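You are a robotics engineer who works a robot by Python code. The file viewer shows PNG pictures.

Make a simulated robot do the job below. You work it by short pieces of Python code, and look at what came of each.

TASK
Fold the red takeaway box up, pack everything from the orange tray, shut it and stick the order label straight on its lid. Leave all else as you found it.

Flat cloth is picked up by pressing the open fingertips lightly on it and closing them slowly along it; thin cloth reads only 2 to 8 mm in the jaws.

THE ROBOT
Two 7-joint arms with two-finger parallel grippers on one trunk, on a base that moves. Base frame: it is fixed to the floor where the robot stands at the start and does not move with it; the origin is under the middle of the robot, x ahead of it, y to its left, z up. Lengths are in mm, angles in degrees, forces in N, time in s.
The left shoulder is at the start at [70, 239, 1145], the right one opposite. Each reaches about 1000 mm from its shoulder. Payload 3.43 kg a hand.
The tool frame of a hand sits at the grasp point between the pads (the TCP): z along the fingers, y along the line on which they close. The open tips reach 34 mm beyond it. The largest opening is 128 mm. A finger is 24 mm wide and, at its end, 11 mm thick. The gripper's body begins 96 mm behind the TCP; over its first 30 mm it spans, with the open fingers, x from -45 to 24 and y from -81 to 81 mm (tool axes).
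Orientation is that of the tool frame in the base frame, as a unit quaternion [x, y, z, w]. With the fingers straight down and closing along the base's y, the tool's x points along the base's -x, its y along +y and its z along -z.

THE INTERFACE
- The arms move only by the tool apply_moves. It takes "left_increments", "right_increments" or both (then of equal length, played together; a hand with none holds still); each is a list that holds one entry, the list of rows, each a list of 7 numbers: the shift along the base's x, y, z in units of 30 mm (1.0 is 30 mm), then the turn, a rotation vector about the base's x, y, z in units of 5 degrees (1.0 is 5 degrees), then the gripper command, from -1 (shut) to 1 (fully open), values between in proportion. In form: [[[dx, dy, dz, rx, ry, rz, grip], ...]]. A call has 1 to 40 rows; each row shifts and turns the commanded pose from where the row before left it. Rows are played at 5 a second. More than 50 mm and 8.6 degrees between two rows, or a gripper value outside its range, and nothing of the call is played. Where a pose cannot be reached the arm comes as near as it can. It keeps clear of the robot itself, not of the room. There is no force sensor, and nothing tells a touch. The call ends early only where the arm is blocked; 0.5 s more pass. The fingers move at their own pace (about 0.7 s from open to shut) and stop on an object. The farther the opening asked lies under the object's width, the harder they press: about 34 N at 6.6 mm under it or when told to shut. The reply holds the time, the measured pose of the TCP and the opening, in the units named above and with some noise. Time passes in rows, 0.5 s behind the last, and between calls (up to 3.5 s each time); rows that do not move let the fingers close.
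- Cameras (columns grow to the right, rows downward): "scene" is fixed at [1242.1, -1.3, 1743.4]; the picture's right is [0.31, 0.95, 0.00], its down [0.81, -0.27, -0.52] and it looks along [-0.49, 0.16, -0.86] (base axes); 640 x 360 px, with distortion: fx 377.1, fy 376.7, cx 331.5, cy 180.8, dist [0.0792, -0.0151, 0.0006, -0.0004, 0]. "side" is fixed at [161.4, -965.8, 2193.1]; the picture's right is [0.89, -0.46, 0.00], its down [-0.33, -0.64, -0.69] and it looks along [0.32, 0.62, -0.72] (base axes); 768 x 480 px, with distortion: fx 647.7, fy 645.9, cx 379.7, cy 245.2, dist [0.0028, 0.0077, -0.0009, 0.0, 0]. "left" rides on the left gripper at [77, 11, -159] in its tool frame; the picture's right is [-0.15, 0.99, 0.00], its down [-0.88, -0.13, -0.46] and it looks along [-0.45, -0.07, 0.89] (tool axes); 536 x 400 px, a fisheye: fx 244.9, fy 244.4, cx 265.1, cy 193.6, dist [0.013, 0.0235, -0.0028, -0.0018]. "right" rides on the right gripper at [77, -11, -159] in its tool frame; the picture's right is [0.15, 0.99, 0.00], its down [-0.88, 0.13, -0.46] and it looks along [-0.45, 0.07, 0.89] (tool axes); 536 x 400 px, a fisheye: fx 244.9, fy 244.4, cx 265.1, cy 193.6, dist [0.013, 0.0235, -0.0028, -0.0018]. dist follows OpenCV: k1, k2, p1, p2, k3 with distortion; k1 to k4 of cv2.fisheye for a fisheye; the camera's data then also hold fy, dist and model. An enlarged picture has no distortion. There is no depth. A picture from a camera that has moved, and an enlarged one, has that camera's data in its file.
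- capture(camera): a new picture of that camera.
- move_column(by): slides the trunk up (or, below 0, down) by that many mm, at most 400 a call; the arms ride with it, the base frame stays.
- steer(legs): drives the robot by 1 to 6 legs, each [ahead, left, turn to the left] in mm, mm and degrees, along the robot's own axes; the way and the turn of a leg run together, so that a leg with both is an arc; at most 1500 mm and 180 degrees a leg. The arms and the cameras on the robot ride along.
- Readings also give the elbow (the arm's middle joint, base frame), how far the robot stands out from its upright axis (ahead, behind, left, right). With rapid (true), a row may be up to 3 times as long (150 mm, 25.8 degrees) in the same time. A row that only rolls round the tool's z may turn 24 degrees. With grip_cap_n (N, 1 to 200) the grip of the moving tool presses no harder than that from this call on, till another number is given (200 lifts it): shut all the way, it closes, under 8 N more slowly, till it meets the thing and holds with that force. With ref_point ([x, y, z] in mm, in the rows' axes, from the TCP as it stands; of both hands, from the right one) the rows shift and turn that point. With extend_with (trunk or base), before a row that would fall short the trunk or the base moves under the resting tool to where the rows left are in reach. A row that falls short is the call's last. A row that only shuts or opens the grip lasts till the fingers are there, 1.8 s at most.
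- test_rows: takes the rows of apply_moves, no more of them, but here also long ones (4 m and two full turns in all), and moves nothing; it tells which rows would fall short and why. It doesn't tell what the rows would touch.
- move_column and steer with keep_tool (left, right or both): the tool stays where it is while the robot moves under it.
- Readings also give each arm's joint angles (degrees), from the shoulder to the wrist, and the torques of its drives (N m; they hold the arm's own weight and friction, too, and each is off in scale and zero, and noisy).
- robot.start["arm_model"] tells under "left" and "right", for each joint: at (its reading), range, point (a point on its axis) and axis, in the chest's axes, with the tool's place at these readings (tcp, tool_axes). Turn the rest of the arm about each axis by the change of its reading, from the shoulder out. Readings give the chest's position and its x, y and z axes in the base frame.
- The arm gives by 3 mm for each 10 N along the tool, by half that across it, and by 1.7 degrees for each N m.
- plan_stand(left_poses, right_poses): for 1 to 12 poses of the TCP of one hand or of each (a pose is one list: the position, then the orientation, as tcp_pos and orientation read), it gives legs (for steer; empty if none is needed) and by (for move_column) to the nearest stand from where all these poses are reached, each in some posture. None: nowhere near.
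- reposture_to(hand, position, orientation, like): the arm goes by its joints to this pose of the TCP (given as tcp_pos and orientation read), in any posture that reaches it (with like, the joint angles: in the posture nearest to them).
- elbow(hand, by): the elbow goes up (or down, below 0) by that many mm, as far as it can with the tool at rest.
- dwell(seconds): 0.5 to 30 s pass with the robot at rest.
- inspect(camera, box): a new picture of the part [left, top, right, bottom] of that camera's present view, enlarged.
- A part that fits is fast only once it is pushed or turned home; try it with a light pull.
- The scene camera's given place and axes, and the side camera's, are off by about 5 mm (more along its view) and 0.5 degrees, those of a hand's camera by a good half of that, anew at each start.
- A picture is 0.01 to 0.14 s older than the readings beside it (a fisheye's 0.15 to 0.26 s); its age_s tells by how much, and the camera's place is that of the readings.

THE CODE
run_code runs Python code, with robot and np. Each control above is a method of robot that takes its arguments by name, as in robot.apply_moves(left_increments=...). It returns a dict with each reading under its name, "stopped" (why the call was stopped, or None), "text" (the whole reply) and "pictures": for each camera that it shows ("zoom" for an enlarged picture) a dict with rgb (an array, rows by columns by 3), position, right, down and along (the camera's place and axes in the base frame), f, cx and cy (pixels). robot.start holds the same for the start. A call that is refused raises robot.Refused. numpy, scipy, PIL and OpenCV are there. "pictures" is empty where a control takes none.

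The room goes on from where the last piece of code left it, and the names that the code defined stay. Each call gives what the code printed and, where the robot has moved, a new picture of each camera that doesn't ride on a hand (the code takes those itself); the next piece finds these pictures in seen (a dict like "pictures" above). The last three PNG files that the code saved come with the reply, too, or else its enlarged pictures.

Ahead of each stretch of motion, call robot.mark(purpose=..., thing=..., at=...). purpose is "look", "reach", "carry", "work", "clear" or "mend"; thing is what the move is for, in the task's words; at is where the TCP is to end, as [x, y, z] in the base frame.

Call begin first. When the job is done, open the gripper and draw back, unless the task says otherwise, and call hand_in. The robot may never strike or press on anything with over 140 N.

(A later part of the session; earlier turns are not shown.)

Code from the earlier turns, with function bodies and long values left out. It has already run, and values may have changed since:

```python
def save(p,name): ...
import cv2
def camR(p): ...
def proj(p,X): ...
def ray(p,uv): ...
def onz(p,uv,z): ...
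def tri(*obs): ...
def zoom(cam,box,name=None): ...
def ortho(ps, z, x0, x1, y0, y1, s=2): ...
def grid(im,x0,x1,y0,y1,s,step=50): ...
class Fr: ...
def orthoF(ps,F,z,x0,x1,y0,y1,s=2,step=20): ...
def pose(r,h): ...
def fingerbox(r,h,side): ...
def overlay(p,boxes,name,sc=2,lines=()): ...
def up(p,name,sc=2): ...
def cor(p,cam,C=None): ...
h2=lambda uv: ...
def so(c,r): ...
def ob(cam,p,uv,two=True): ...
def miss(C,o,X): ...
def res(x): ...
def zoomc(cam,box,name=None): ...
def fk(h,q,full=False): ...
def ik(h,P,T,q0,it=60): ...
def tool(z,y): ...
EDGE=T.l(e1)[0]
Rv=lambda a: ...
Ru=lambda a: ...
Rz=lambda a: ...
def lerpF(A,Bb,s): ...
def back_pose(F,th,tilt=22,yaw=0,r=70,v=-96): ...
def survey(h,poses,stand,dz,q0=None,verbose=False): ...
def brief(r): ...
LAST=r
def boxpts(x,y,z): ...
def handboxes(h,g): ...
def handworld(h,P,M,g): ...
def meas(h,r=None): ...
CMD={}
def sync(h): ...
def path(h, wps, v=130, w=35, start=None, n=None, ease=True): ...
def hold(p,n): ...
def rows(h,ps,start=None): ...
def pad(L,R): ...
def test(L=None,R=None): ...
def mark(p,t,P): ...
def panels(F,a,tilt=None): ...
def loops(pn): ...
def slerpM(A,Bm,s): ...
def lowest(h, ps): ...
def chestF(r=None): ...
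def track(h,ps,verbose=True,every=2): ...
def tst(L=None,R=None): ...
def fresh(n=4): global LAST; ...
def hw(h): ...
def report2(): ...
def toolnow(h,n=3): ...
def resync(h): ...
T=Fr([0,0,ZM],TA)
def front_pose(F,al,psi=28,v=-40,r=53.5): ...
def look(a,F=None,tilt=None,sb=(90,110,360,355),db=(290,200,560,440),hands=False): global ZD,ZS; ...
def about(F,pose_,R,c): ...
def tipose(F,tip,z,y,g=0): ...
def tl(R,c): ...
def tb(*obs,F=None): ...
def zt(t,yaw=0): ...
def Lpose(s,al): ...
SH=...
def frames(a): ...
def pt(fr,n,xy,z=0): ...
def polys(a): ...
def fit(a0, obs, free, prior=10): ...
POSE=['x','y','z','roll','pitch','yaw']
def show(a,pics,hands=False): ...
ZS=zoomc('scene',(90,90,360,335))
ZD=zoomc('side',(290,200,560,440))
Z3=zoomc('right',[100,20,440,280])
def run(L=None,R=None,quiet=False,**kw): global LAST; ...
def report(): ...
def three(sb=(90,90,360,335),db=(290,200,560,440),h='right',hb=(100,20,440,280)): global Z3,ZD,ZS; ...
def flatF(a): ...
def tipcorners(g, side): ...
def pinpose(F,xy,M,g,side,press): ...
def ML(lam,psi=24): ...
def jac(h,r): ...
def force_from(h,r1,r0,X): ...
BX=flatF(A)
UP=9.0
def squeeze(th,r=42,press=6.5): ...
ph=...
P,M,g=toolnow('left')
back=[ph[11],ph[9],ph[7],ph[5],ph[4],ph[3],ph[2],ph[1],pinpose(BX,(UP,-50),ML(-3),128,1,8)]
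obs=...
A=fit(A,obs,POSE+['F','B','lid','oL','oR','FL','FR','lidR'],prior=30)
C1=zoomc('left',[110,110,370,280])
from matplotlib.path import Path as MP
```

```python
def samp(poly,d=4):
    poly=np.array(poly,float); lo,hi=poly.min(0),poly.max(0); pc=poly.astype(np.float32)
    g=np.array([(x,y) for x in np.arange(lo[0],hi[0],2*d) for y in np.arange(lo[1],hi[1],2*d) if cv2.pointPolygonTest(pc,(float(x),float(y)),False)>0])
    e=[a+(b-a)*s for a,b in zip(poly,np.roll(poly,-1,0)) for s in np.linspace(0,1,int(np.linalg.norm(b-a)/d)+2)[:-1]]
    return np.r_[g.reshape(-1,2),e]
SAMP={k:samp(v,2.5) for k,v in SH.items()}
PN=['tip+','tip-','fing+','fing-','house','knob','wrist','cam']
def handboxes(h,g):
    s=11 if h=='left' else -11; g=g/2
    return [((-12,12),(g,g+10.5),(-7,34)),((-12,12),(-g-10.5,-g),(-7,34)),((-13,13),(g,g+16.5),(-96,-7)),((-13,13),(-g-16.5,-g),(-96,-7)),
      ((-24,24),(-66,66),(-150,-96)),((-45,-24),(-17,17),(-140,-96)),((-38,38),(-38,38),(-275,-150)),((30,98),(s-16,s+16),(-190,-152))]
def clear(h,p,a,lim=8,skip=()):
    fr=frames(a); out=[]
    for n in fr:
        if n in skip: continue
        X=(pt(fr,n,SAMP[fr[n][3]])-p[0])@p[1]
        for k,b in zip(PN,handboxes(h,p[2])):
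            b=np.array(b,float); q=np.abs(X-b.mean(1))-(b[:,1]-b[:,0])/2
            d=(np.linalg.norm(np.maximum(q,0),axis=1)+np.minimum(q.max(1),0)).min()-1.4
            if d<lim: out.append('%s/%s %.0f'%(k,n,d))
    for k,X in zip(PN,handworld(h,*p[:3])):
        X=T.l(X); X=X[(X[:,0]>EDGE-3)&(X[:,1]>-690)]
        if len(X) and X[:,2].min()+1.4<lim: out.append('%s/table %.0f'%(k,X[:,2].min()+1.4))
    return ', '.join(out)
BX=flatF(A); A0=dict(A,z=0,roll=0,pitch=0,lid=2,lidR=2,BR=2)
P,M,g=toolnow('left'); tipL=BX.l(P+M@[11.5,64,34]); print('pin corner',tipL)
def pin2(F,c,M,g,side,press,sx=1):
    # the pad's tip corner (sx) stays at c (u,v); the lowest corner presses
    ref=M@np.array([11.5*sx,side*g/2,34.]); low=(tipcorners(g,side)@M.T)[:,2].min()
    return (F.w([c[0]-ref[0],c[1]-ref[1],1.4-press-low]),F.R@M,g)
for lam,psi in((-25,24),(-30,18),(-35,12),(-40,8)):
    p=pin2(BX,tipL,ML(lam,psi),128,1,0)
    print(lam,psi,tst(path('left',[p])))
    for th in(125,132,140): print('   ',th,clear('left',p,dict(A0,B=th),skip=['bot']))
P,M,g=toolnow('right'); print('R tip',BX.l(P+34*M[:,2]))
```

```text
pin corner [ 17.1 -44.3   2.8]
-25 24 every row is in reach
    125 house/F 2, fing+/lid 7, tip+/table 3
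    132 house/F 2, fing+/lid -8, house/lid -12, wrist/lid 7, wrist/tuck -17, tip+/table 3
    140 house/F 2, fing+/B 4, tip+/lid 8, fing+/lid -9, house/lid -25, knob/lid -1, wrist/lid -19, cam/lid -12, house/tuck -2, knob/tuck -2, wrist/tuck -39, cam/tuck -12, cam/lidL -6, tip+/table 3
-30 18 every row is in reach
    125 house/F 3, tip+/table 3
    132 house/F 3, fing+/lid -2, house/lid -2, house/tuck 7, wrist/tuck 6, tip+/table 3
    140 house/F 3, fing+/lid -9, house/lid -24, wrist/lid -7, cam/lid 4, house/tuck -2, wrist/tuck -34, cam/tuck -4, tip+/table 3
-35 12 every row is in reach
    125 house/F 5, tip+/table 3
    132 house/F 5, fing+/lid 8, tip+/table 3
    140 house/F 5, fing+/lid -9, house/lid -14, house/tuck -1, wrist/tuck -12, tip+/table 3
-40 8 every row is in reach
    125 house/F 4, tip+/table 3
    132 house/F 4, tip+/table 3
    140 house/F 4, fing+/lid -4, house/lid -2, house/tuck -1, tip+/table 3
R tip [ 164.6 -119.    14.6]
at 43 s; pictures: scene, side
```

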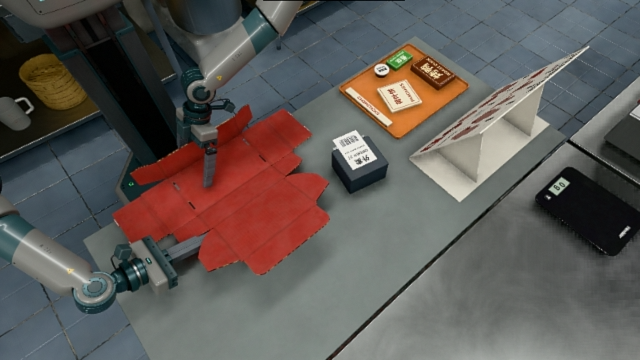

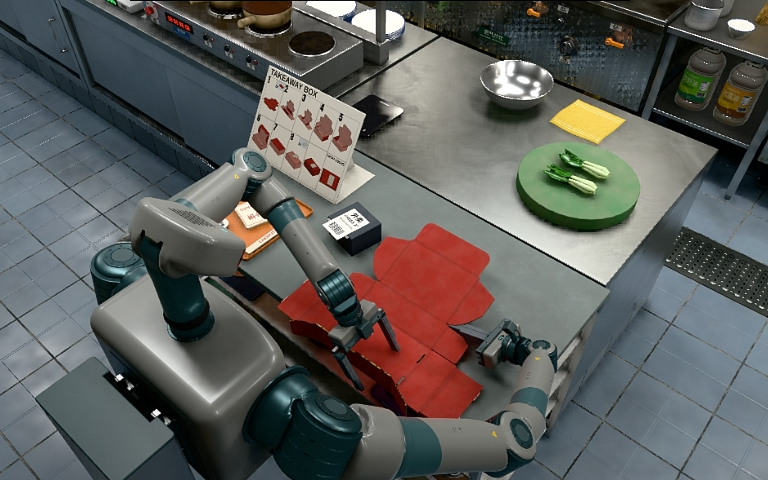

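```python
def mind(h,p,a,names,parts=range(4)):
    fr=frames(a); bs=handboxes(h,p[2]); m=1e9
    for n in names:
        X=(pt(fr,n,SAMP[fr[n][3]])-p[0])@p[1]
        for k in parts:
            b=np.array(bs[k],float); q=np.abs(X-b.mean(1))-(b[:,1]-b[:,0])/2
            m=min(m,(np.linalg.norm(np.maximum(q,0),axis=1)+np.minimum(q.max(1),0)).min()-1.4)
    return m
yR=[1,0,0]
def Rback(th):
    s=np.interp(th,[20,70,108],[86,86,62]); v=np.interp(th,[20,65,100],[-119,-119,-95]); yaw=np.interp(th,[20,60,95,130],[0,12,12,4])
    t=np.radians(th); es=np.array([np.cos(t),0,np.sin(t)]); en=np.array([-np.sin(t),0,np.cos(t)]); n=-30
    for i in range(6):
        p=tipose(BX,np.array([78.7,v,0])+s*es+n*en,zt(20,-yaw),yR,0); n+=mind('right',p,dict(A0,B=th,lid=0,lidR=0),['B','lid','lidR'])+0.5
    return p
ths=[26,33,41,50,59,68,77,86,95,103,111,118,125,131,136,140]
Rb=[Rback(t) for t in ths]
for t,p in zip(ths,Rb): print(t,BX.l(p[0]+34*p[1][:,2]),clear('right',p,dict(A0,B=t),lim=4))
def Lpin(th):
    s=np.clip((th-45)/(118-45),0,1); return pin2(BX,tipL+[-1.5,0,0],ML(-3-37*s,24-16*s),128,1,8.5)
Lb=[Lpin(t) for t in ths]
print(tst(Lb,Rb)); print(np.abs(np.array(rows('left',Lb))).max(0),np.abs(np.array(rows('right',Rb))).max(0),rows('left',Lb)[0],rows('right',Rb)[0])
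```

```text
26 [ 165.1 -119.    19.1] tip+/lidR 2, tip-/lidR 1, fing+/lidR 1, fing-/lidR 3
33 [ 162.1 -119.    29.4] tip+/lidR 3, tip-/lidR 0, fing+/lidR 2, fing-/lidR 2
41 [ 157.6 -119.    40.3] tip-/lidR 1, fing-/lidR 2
50 [ 149.5 -119.    52.9] tip-/lidR 2, fing-/lidR 1
59 [ 139.5 -119.    63.8] tip-/lidR 4, fing-/lidR 1
68 [ 128.1 -116.9   72.8] fing-/lidR 2
77 [ 111.3 -110.8   76.2] tip-/B 3, tip-/lid 1, tip-/lidR 1, fing-/lidR 1
86 [  95.3 -104.6   74.9] tip-/B -0, tip-/BR 2, tip-/lid -0, tip-/lidR 1, fing-/lidR 2
95 [ 84.  -98.4  70.9] tip-/B -0, tip-/BR 3, fing-/BR 3, tip-/lid 0, tip-/lidR 3
103 [ 76.4 -95.   66.3] tip-/B -0, tip-/BR 4, fing-/BR 4, tip-/lid 4
111 [ 69.7 -95.   62.9] tip-/B -0
118 [ 61.8 -95.   61.2] tip-/B -0, tip-/BR 4, fing-/BR 4
125 [ 55.6 -95.   59.5] tip-/B -0
131 [ 49.9 -95.   57.1] tip-/B -0
136 [ 44.2 -95.   53.5] tip-/B -0
140 [ 40.2 -95.   50.6] tip-/B -0, tip-/BR 4
every row is in reach
[0.1 0.1 0.2 0.7 0.7 0.2 1. ] [0.6 0.1 0.4 0.1 0.2 0.5 1. ] [0.06775107558839863, 0.02943625149814295, -0.016666666666670455, 5.926162562032005e-16, 9.440969860489823e-17, -0.01211255298725044, 1.0] [-0.050919400407898746, 0.08451768939354926, 0.15362877456889615, -0.04575801129561873, 0.10631324155738724, 0.43854454828214495, -1.0]
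at 43 s; pictures: scene, side
```

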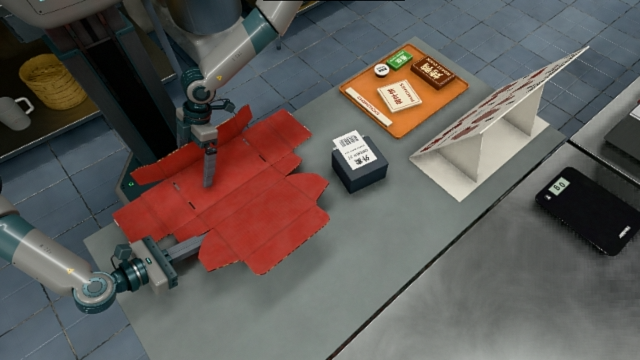

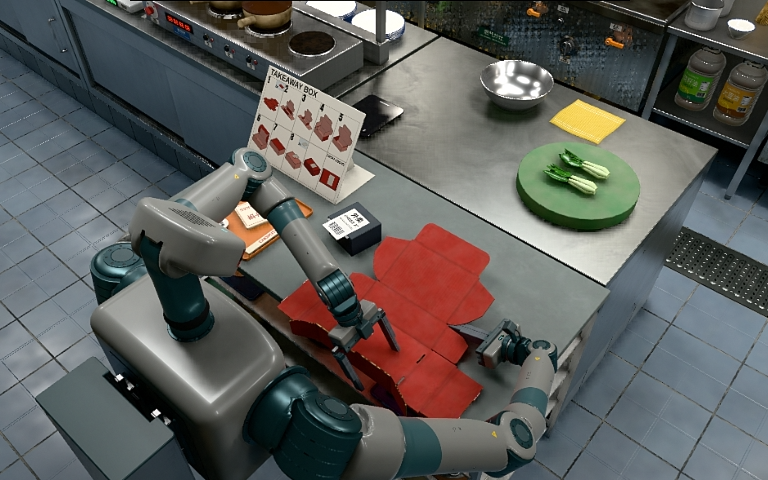

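```python
def Rback(th):
    s=np.interp(th,[20,82,115],[86,86,62]); v=np.interp(th,[20,55,88],[-121,-119,-95]); yaw=np.interp(th,[20,60,95,130],[0,14,12,4])
    t=np.radians(th); es=np.array([np.cos(t),0,np.sin(t)]); en=np.array([-np.sin(t),0,np.cos(t)]); n=-30
    for i in range(8):
        p=tipose(BX,np.array([78.7,v,0])+s*es+n*en,zt(20,-yaw),yR,0); n+=mind('right',p,dict(A0,B=th,lid=0,lidR=0),['B','lid','lidR'])+0.5
    return p
ths=[25,31,38,45,52,59,66,73,80,87,94,101,108,114,118]
Rb=[Rback(t) for t in ths]; Lb=[Lpin(t) for t in ths]
mark('work','back wall of the red takeaway box',Rb[-1][0]); run(Lb,Rb)
three(sb=(90,60,360,305),db=(260,200,530,440))
```

```text
t 46.7
left box [-57.7 -52.1 -16.4] err [-1.6 -1.1  4.8] rot [-0.1 -2.1  0.6] gap 127.9 q [64, 10, -126, 116, 8, -89, 38] tq [16.99, -4.37, 4.86, 4.43, 0.33, 1.66, -0.07]
right box [  65.5 -123.5   77.9] err [0.  3.3 5.1] rot [ 0.2  0.2 -0.1] gap 0.3 q [43, 37, -63, 78, -51, 59, -89] tq [19.72, 7.14, 7.91, 4.96, 0.17, 0.37, 0.05]
at 47 s; pictures: scene, side, g1.png, g2.png, g3.png
```

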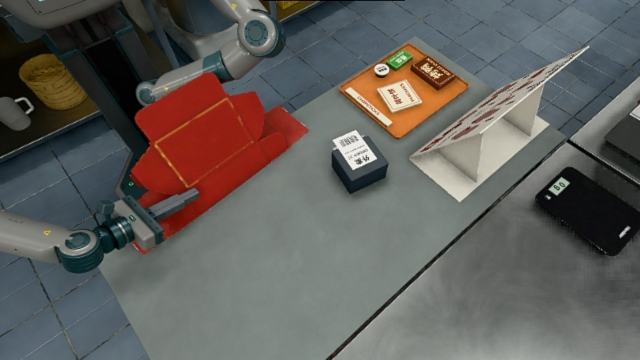

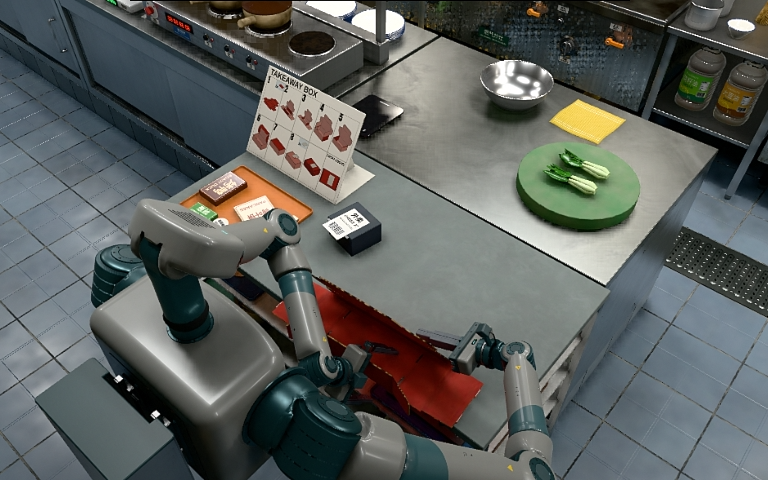

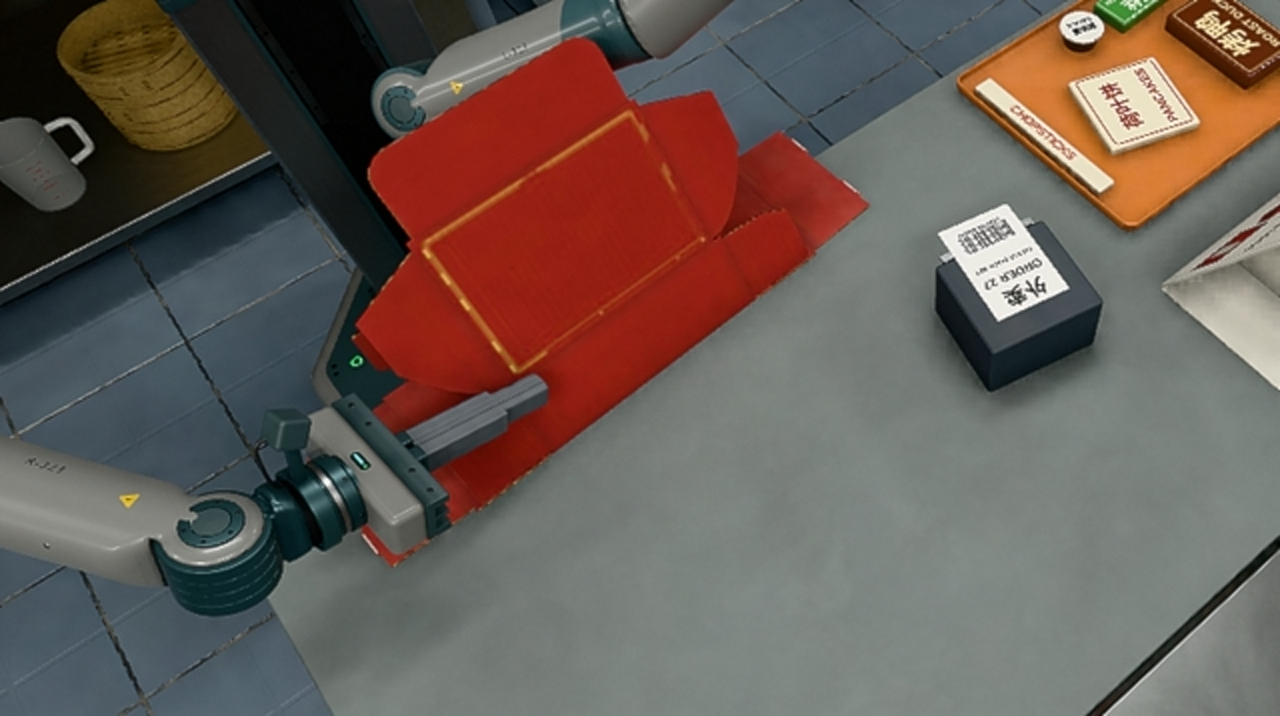

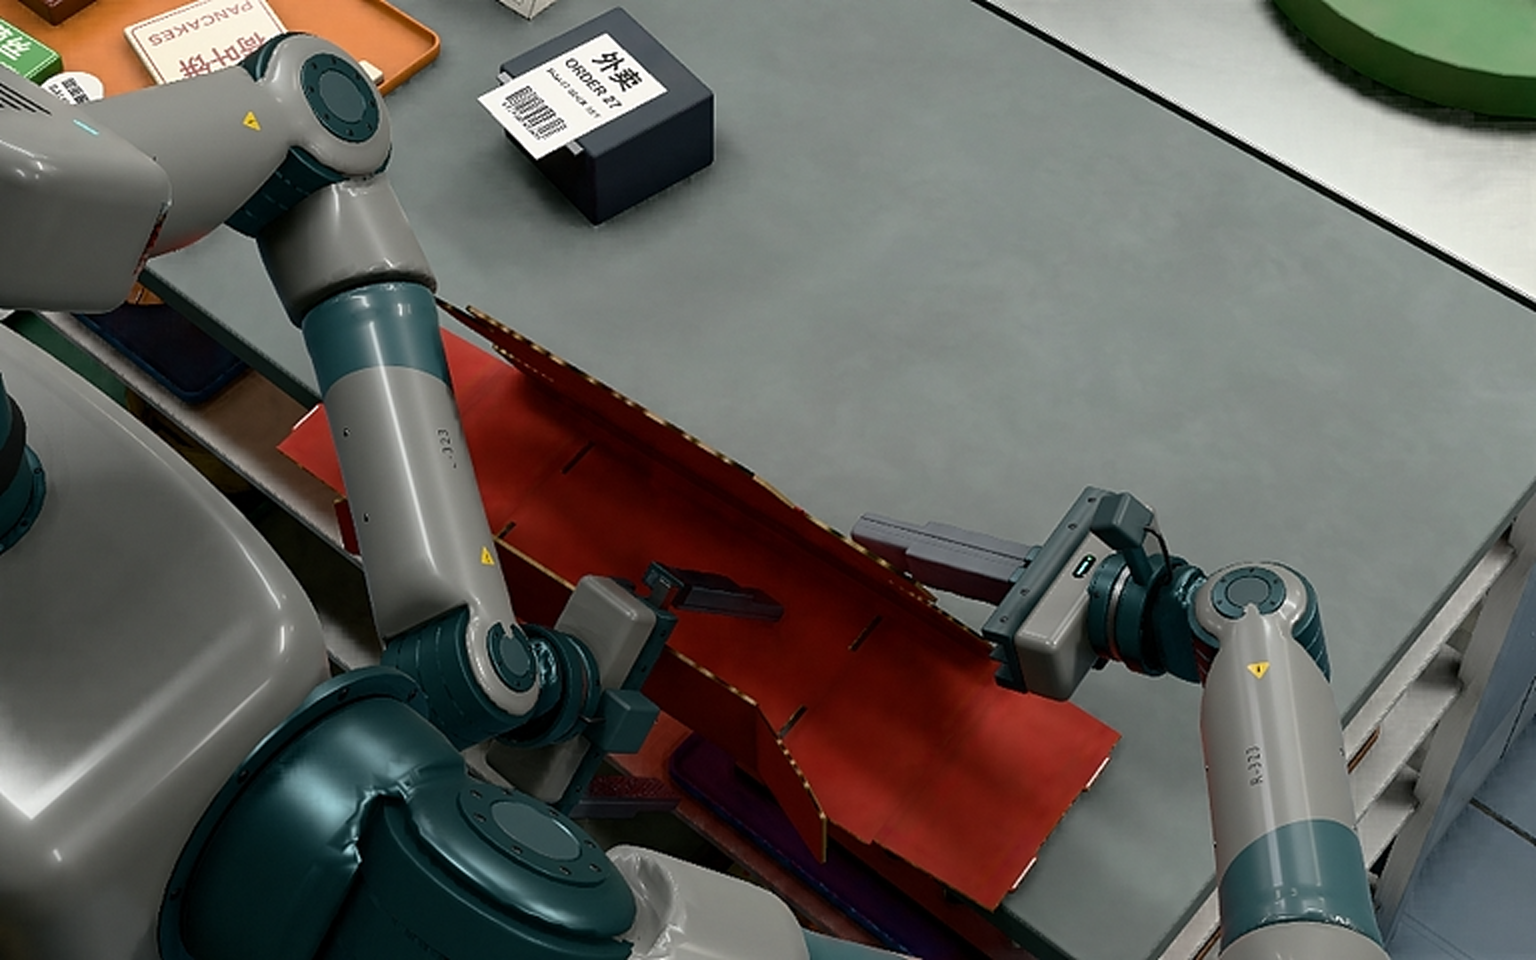

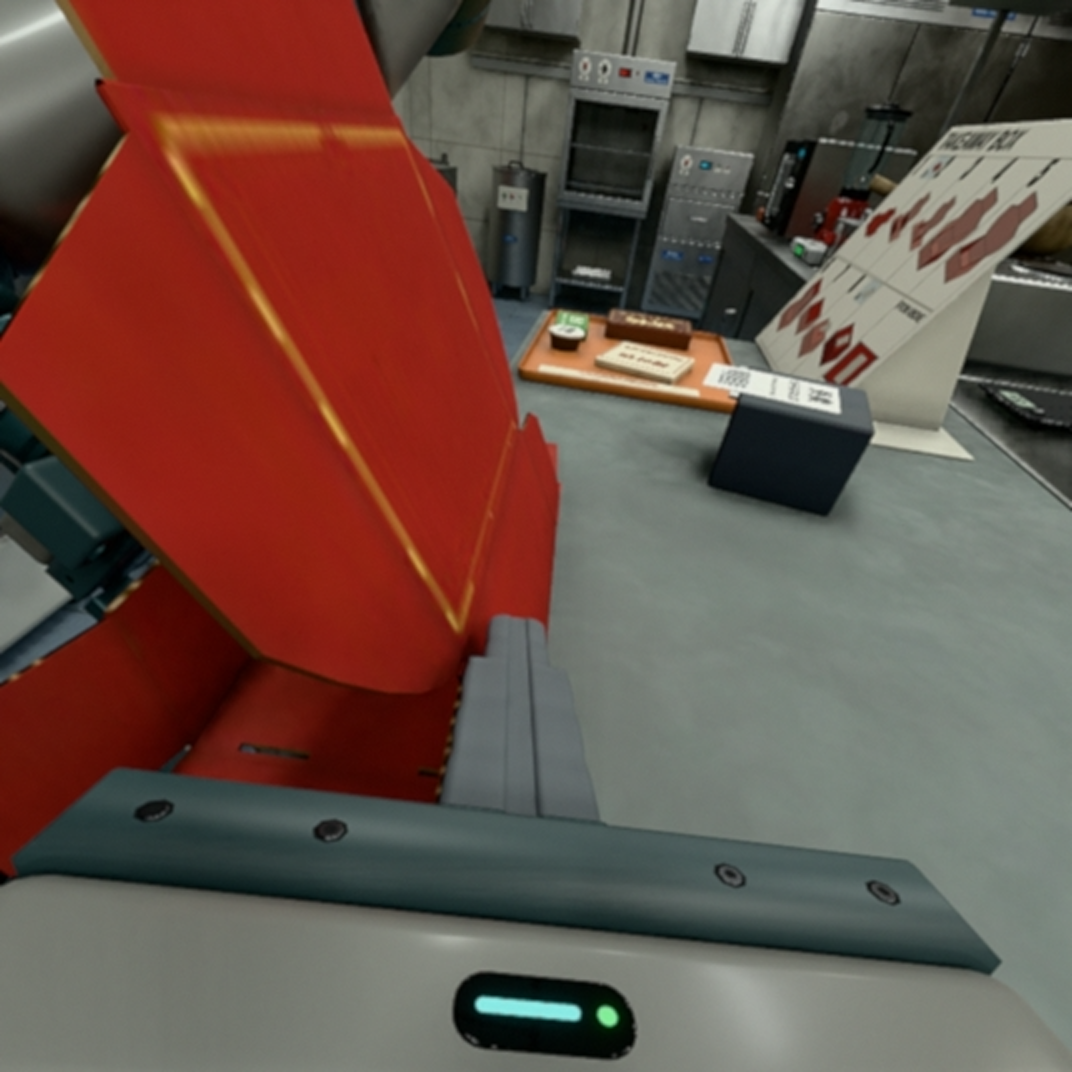

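```python
obs=[(ZS,'lidR',(123.5,69.2,-1),(356,324)),(ZS,'lidL',(123.5,69.2,-1),(712,92)),(Z3,'lidR',(68.5,69.2,-1),(260,655)),(Z3,'lid',(154.8,-111.2,-1),(103,80)),(ZS,'lid',(154.8,-111.2,-1),(408,246)),(ZS,'lid',(0,111.2,-1),(721,237)),
(ZS,'iL',(73,76.2),(871,206)),(ZS,'iL',(-73,76.2),(779,131)),(ZD,'iL',(-73,76.2),(276,448)),(ZS,'iR',(73,76.2),(395,565)),(ZD,'iR',(73,76.2),(1122,736)),(ZD,'iR',(-73,76.2),(999,908)),
(ZD,'bot',(41.8,-116.8),(865,634)),(ZD,'bot',(-41.8,-116.8),(792,721)),(ZD,'bot',(41.8,116.8),(577,459)),(Z3,'bot',(-41.8,-116.8),(275,752)),
(ZD,'FR',(60,74.6,0),(824,816)),(ZD,'F',(78.2,-120.3,0),(754,703)),(ZS,'BL',(60,74.6,-1),(786,210))]
A.update(B=118,BR=0,BL=0)
A=fit(A,obs,POSE+['F','B','lid','FR','lidR','BL'],prior=30)
def armclear(h,a,r=None):
    pts,_=jac(h,r or LAST); fr=frames(a); e,w=pts[3],pts[5]; out={}
    for n in('lid','tuck','lidL','lidR'):
        X=pt(fr,n,SAMP[fr[n][3]]); s=np.clip((X-e)@(w-e)/((w-e)@(w-e)),0,1); out[n]=round(np.linalg.norm(X-(e+s[:,None]*(w-e)),axis=1).min()-42)
    return out
for th in(A['B'],128,135,140): print(th,armclear('left',dict(A,B=th)),clear('left',meas('left'),dict(A,B=th),skip=['bot']))
print(clear('right',meas('right'),A))
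show(A,[ZS,Z3])
```

```text
{'x': 501.7, 'y': -316.1, 'F': 86.1, 'B': 114.2, 'z': 0.7, 'roll': -0.2, 'pitch': 0.6, 'yaw': 4.0, 'lid': 6.8, 'oL': 0.7, 'oR': 0.3, 'BR': 0.0, 'lidR': 4.1, 'FL': -24.9, 'FR': -23.2, 'BL': 4.7}
miss [0.6 1.4 0.7 1.4 2.9 8.  1.8 1.  0.6 4.7 1.1 2.5 1.6 1.9 0.9 0.7 1.4 1.8 0.9]
114.17938943145462 {'lid': 55, 'tuck': 29, 'lidL': 60, 'lidR': 171} house/F -1, tip+/table 2
128 {'lid': 34, 'tuck': -24, 'lidL': 41, 'lidR': 131} house/F -1, tip+/table 2
135 {'lid': 36, 'tuck': -34, 'lidL': 43, 'lidR': 116} house/F -1, tip+/table 2
140 {'lid': 40, 'tuck': -28, 'lidL': 50, 'lidR': 108} house/F -1, fing+/lid -5, house/lid -4, house/tuck -3, wrist/tuck 3, tip+/table 2
tip+/B 5, tip-/B -3, tip-/BR -1, fing-/BR -1, tip-/lid 2, tip-/lidR 5, fing-/lidR 6
at 47 s; pictures: g1.png, g2.png
```

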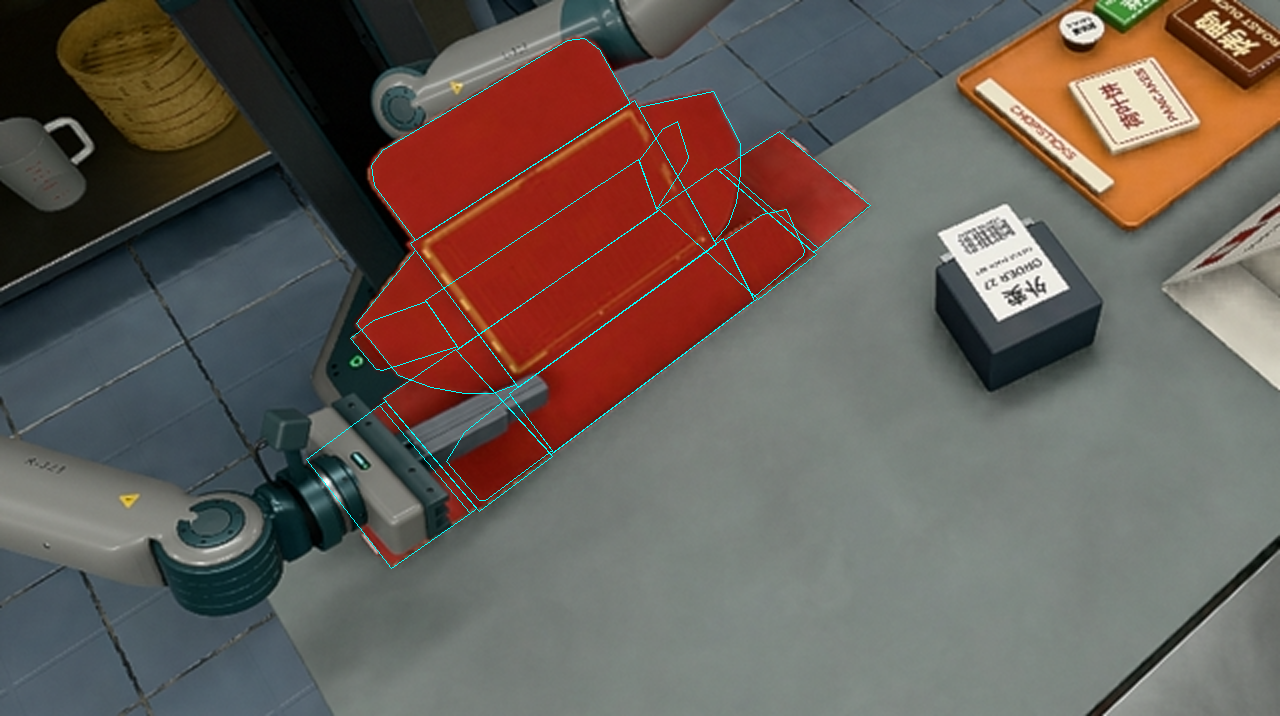

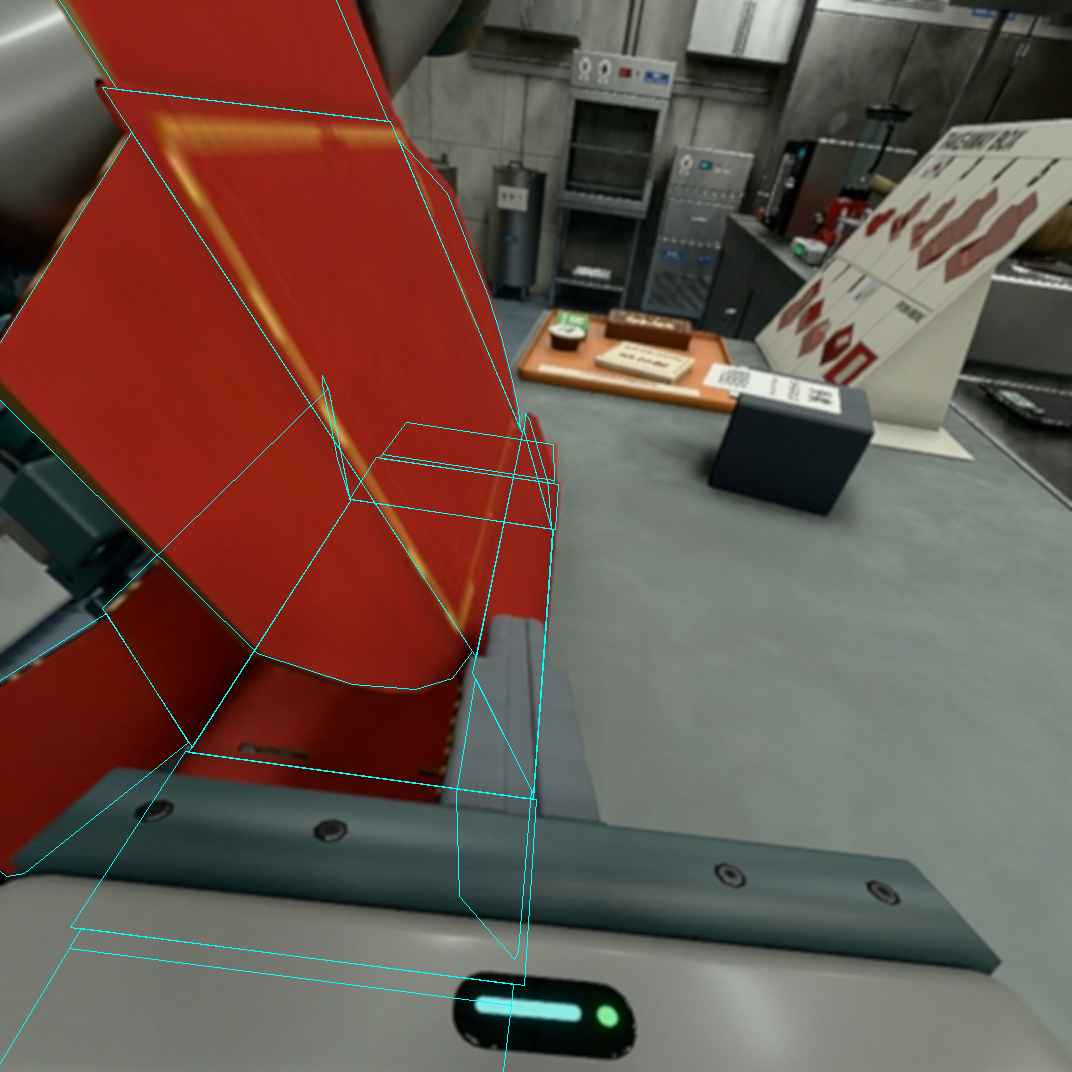

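```python
BX=flatF(A); A0=dict(A,z=0,roll=0,pitch=0)
P,M,g=toolnow('right'); tipR=BX.l(P+34*M[:,2]); print(tipR); CMD['right']=(P-BX.d([1,0,0.5]),M,0)
def Rback2(th,s=64,v=None,yaw=5):
    t=np.radians(th); es=np.array([np.cos(t),0,np.sin(t)]); en=np.array([-np.sin(t),0,np.cos(t)]); n=-30
    for i in range(8):
        p=tipose(BX,np.array([78.7,tipR[1] if v is None else v,0])+s*es+n*en,zt(20,-yaw),yR,0); n+=mind('right',p,dict(A0,B=th,lid=0,lidR=0),['B'])+1
    return p
Rb=[Rback2(t) for t in(119,124,129,134,138,142)]
mark('work','back wall of the red takeaway box',Rb[-1][0]); run(None,Rb)
three(sb=(90,60,360,305),db=(260,200,530,440))
```

```text
[ 62.1 -96.8  67.4]
t 48.3
left box [-56.3 -50.4 -16.2] err [-2.7 -1.5  5. ] rot [-0.2 -1.9  0.1] gap 127.9 q [64, 10, -126, 117, 8, -89, 38] tq [19.71, -1.83, 4.53, 3.26, 0.22, 0.69, 0.14]
right box [  43.5 -129.1   65.9] err [ 4.1 -0.5  4.2] rot [ 0.3 -0.4 -0.6] gap 0.3 q [41, 38, -63, 80, -51, 59, -92] tq [14.34, 7.92, 1.99, 5.63, -0.37, 2.02, 0.06]
at 48 s; pictures: scene, side, g1.png, g2.png, g3.png
```

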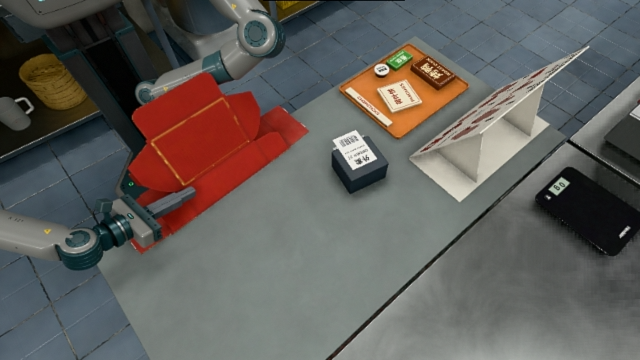

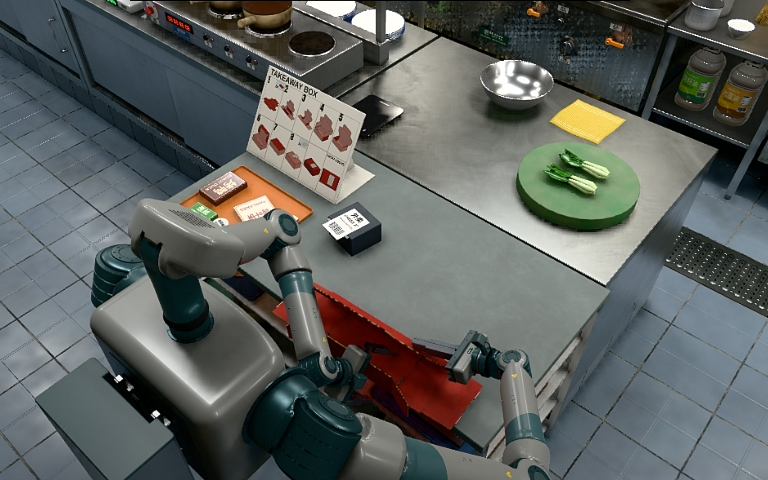

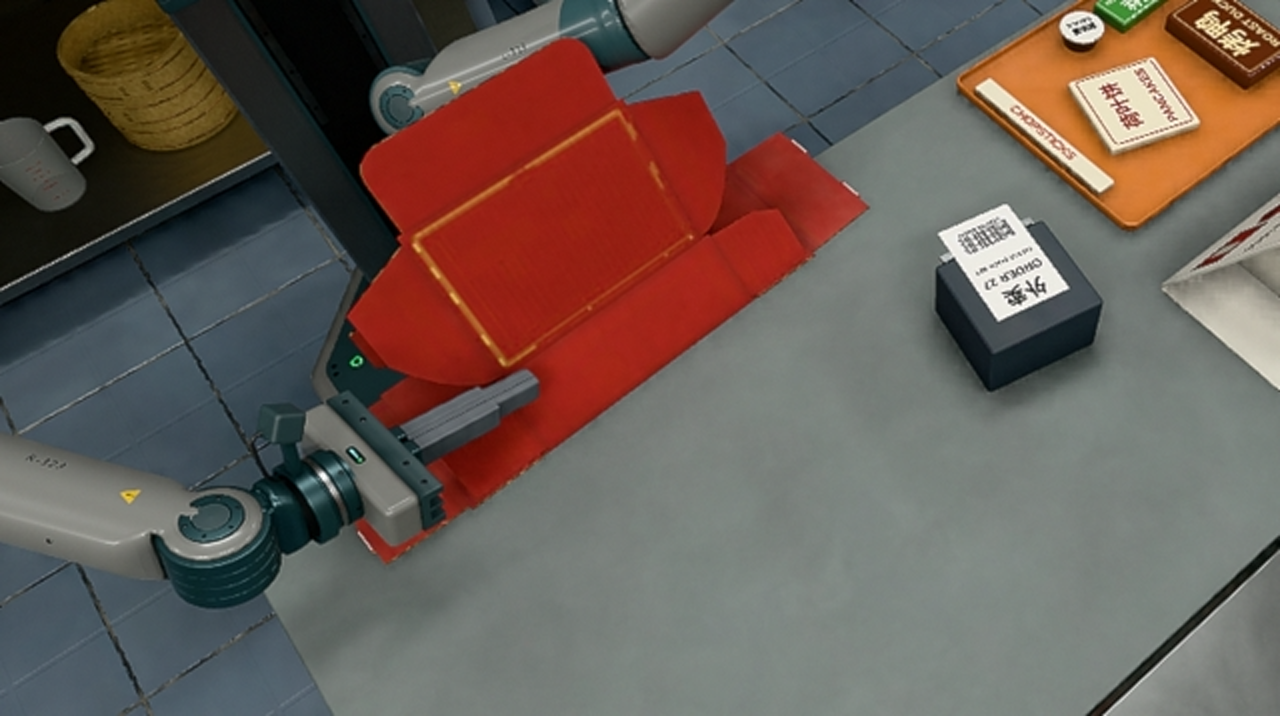

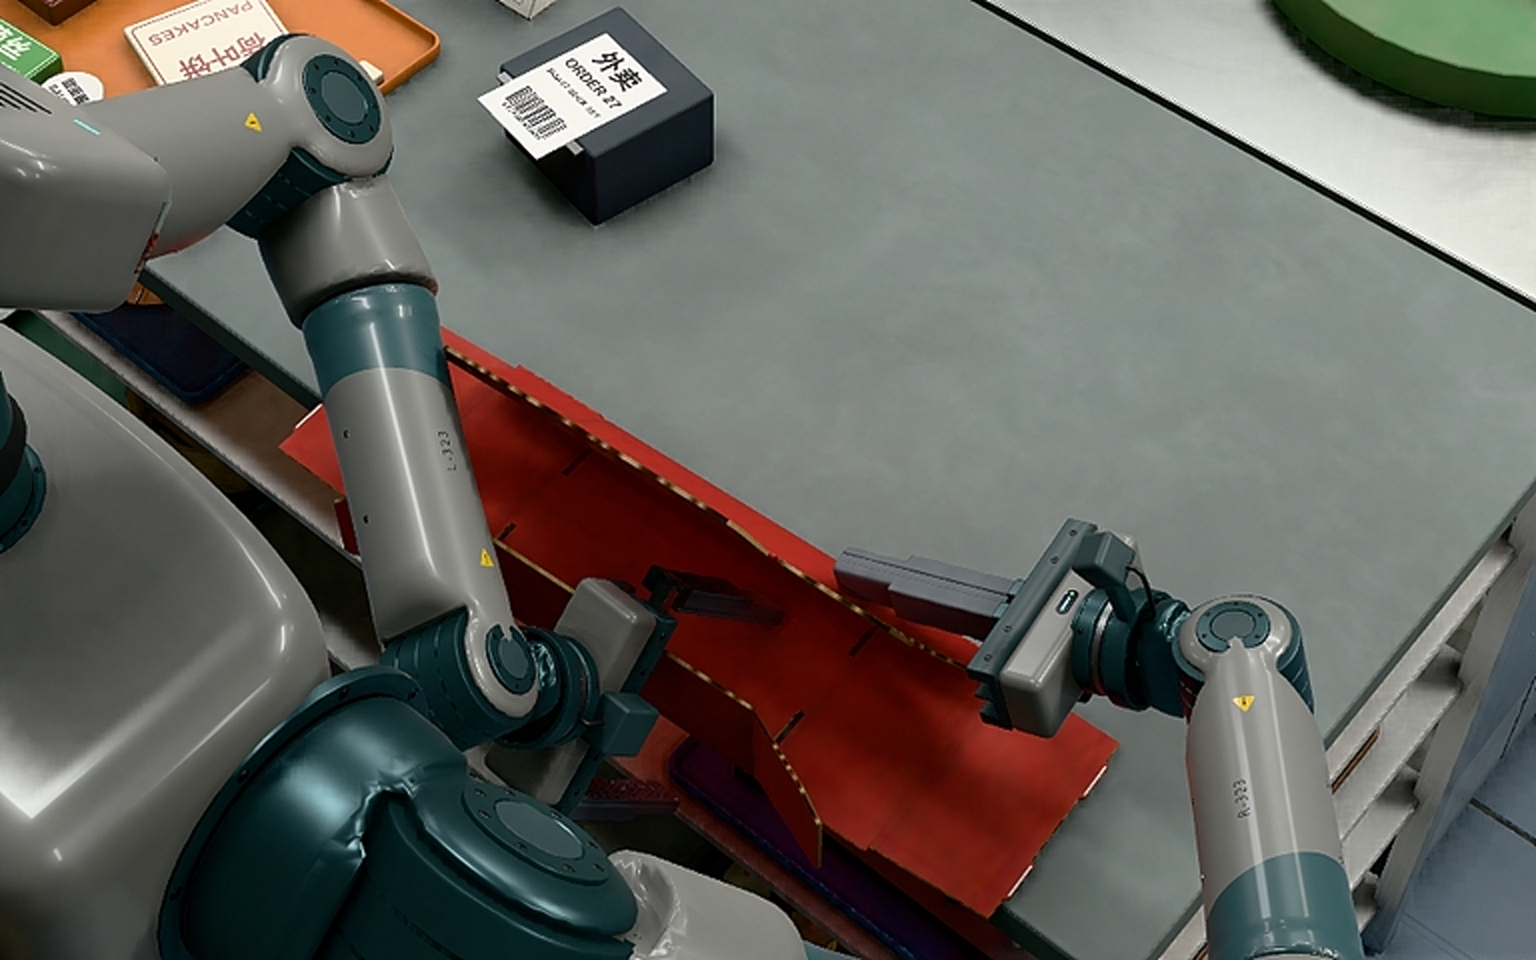

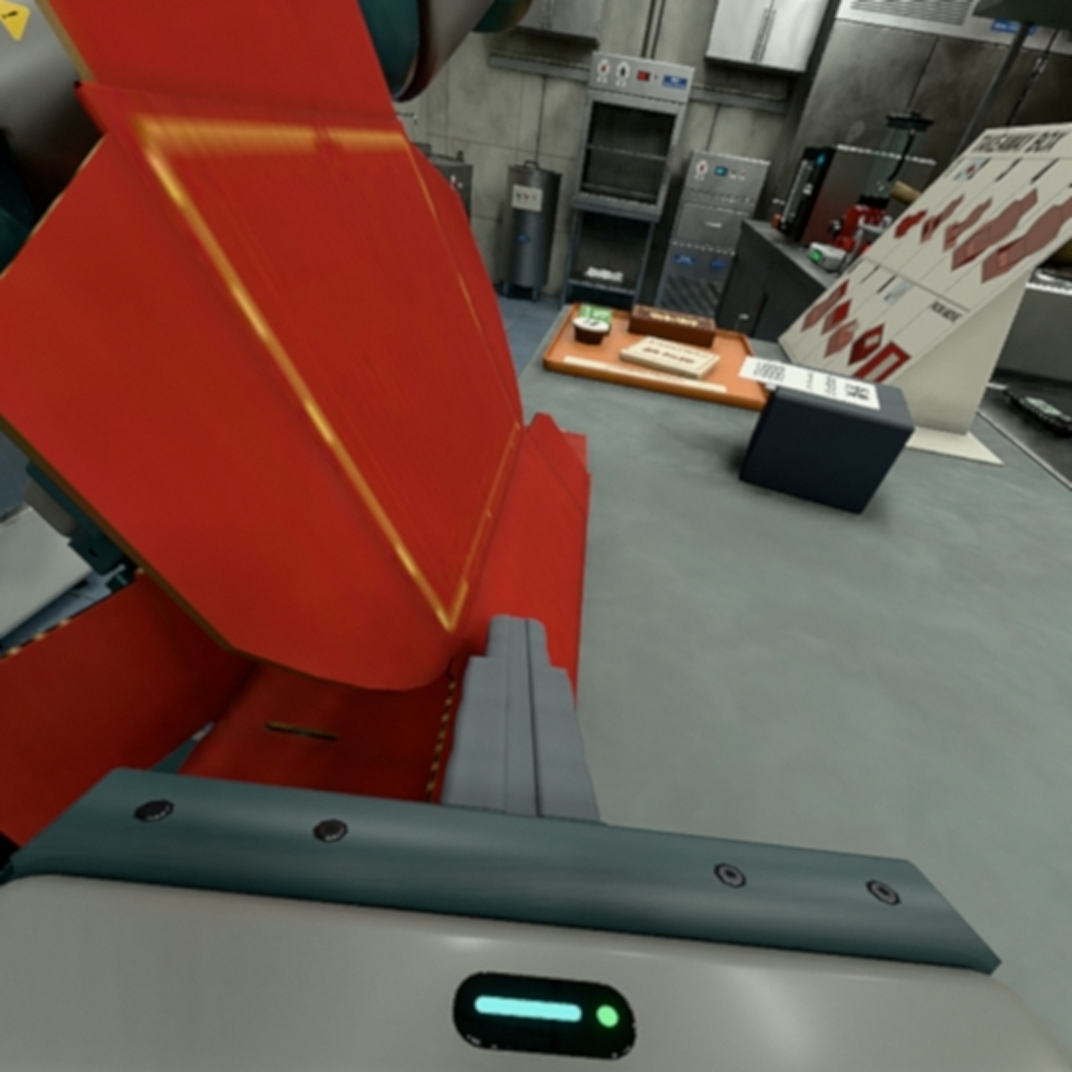

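```python
obs=[(ZS,'lidR',(123.5,69.2,-1),(347,318)),(ZS,'lidL',(123.5,69.2,-1),(699,92)),(Z3,'lidR',(68.5,69.2,-1),(233,648)),(Z3,'lid',(154.8,-111.2,-1),(84,85)),(ZS,'lid',(154.8,-111.2,-1),(398,238)),(ZS,'lid',(0,111.2,-1),(708,235)),(Z3,'lid',(0,111.2,-1),(527,431)),
(ZS,'iL',(73,76.2),(871,208)),(ZS,'iL',(-73,76.2),(779,132)),(ZD,'iL',(-73,76.2),(278,446)),(ZS,'iR',(73,76.2),(387,562)),(ZD,'iR',(73,76.2),(1118,745)),(ZD,'iR',(-73,76.2),(989,916)),
(ZD,'bot',(41.8,-116.8),(862,641)),(ZD,'bot',(-41.8,-116.8),(788,726)),(ZD,'bot',(41.8,116.8),(577,461)),(Z3,'bot',(-41.8,-116.8),(301,731)),
(ZD,'FR',(60,74.6,0),(819,820)),(ZD,'F',(78.2,-120.3,0),(750,707)),(ZS,'BL',(60,74.6,-1),(777,210))]
A.update(B=132)
A=fit(A,obs,POSE+['F','B','lid','FR','lidR','BL'],prior=30)
print(clear('right',meas('right'),A)); print(clear('left',meas('left'),A,skip=['bot']),armclear('left',A))
```

```text
{'x': 499.1, 'y': -316.8, 'F': 86.0, 'B': 132.3, 'z': -0.3, 'roll': -0.1, 'pitch': 1.2, 'yaw': 3.2, 'lid': -8.9, 'oL': 0.7, 'oR': 0.3, 'BR': 0.0, 'lidR': 2.2, 'FL': -24.9, 'FR': -22.8, 'BL': 5.1}
miss [2.7 1.2 1.3 0.3 2.  7.1 2.4 1.9 2.2 0.8 2.7 0.3 0.6 2.  2.1 1.  0.5 1.7 1.8 0.5]
tip+/B 3, tip-/B -2, tip-/BR 1, fing-/BR 2, tip-/lid 6
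house/F -2, tip+/table 2 {'lid': 42, 'tuck': 5, 'lidL': 48, 'lidR': 147}
at 48 s; pictures: none, as the robot has not moved
```

```python
Rb=[Rback2(t,s=65) for t in(146,150,154)]
mark('work','back wall of the red takeaway box',Rb[-1][0]); run(None,Rb+hold(Rb[-1],8))
ZD=zoomc('side',(260,200,530,440)); up(ZD,'g0.png'); P,M,g=toolnow('right')
for th in(136,140,144,148): print(th,round(mind('right',(P,M,0),dict(A,B=th),['B']),1))
Rb=[Rback2(t,s=62,v=-98-(154-t)*0.15) for t in(146,135,123,111,99,88,78,70)]
run(None,Rb)
three(sb=(90,60,360,305),db=(260,200,530,440))
```

```text
t 50.6
left box [-58.2 -52.1 -17.3] err [-4.5 -3.3  3.9] rot [-0.2 -1.9  0.1] gap 127.9 q [64, 10, -126, 117, 8, -89, 38] tq [21.15, -0.31, 4.82, 1.98, 0.19, 0.44, 0.13]
right box [  34.3 -131.    58.5] err [ 5.3 -2.4  6.2] rot [ 0.7 -0.5 -0.7] gap 0.3 q [40, 38, -63, 81, -51, 58, -92] tq [11.56, 6.28, -2.21, 5.57, -0.95, 2.43, 0.1]
136 -5.6
140 -5.5
144 -2.5
148 0.2
t 53.4
left box [-57.4 -50.2 -17.1] err [-3.8 -1.3  4.1] rot [-0.1 -1.8 -0.1] gap 127.9 q [64, 10, -126, 117, 8, -89, 38] tq [19.62, -0.19, 4.01, 2.77, 0.33, 0.4, 0.2]
right box [ 115.8 -144.3   60.6] err [-0.5 -1.9 -4.3] rot [-0.1  0.1 -0.1] gap 0.3 q [47, 30, -62, 60, -50, 70, -97] tq [25.08, 4.82, 9.92, 4.51, 0.8, 0.4, -0.02]
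at 53 s; pictures: scene, side, g1.png, g2.png, g3.png
```

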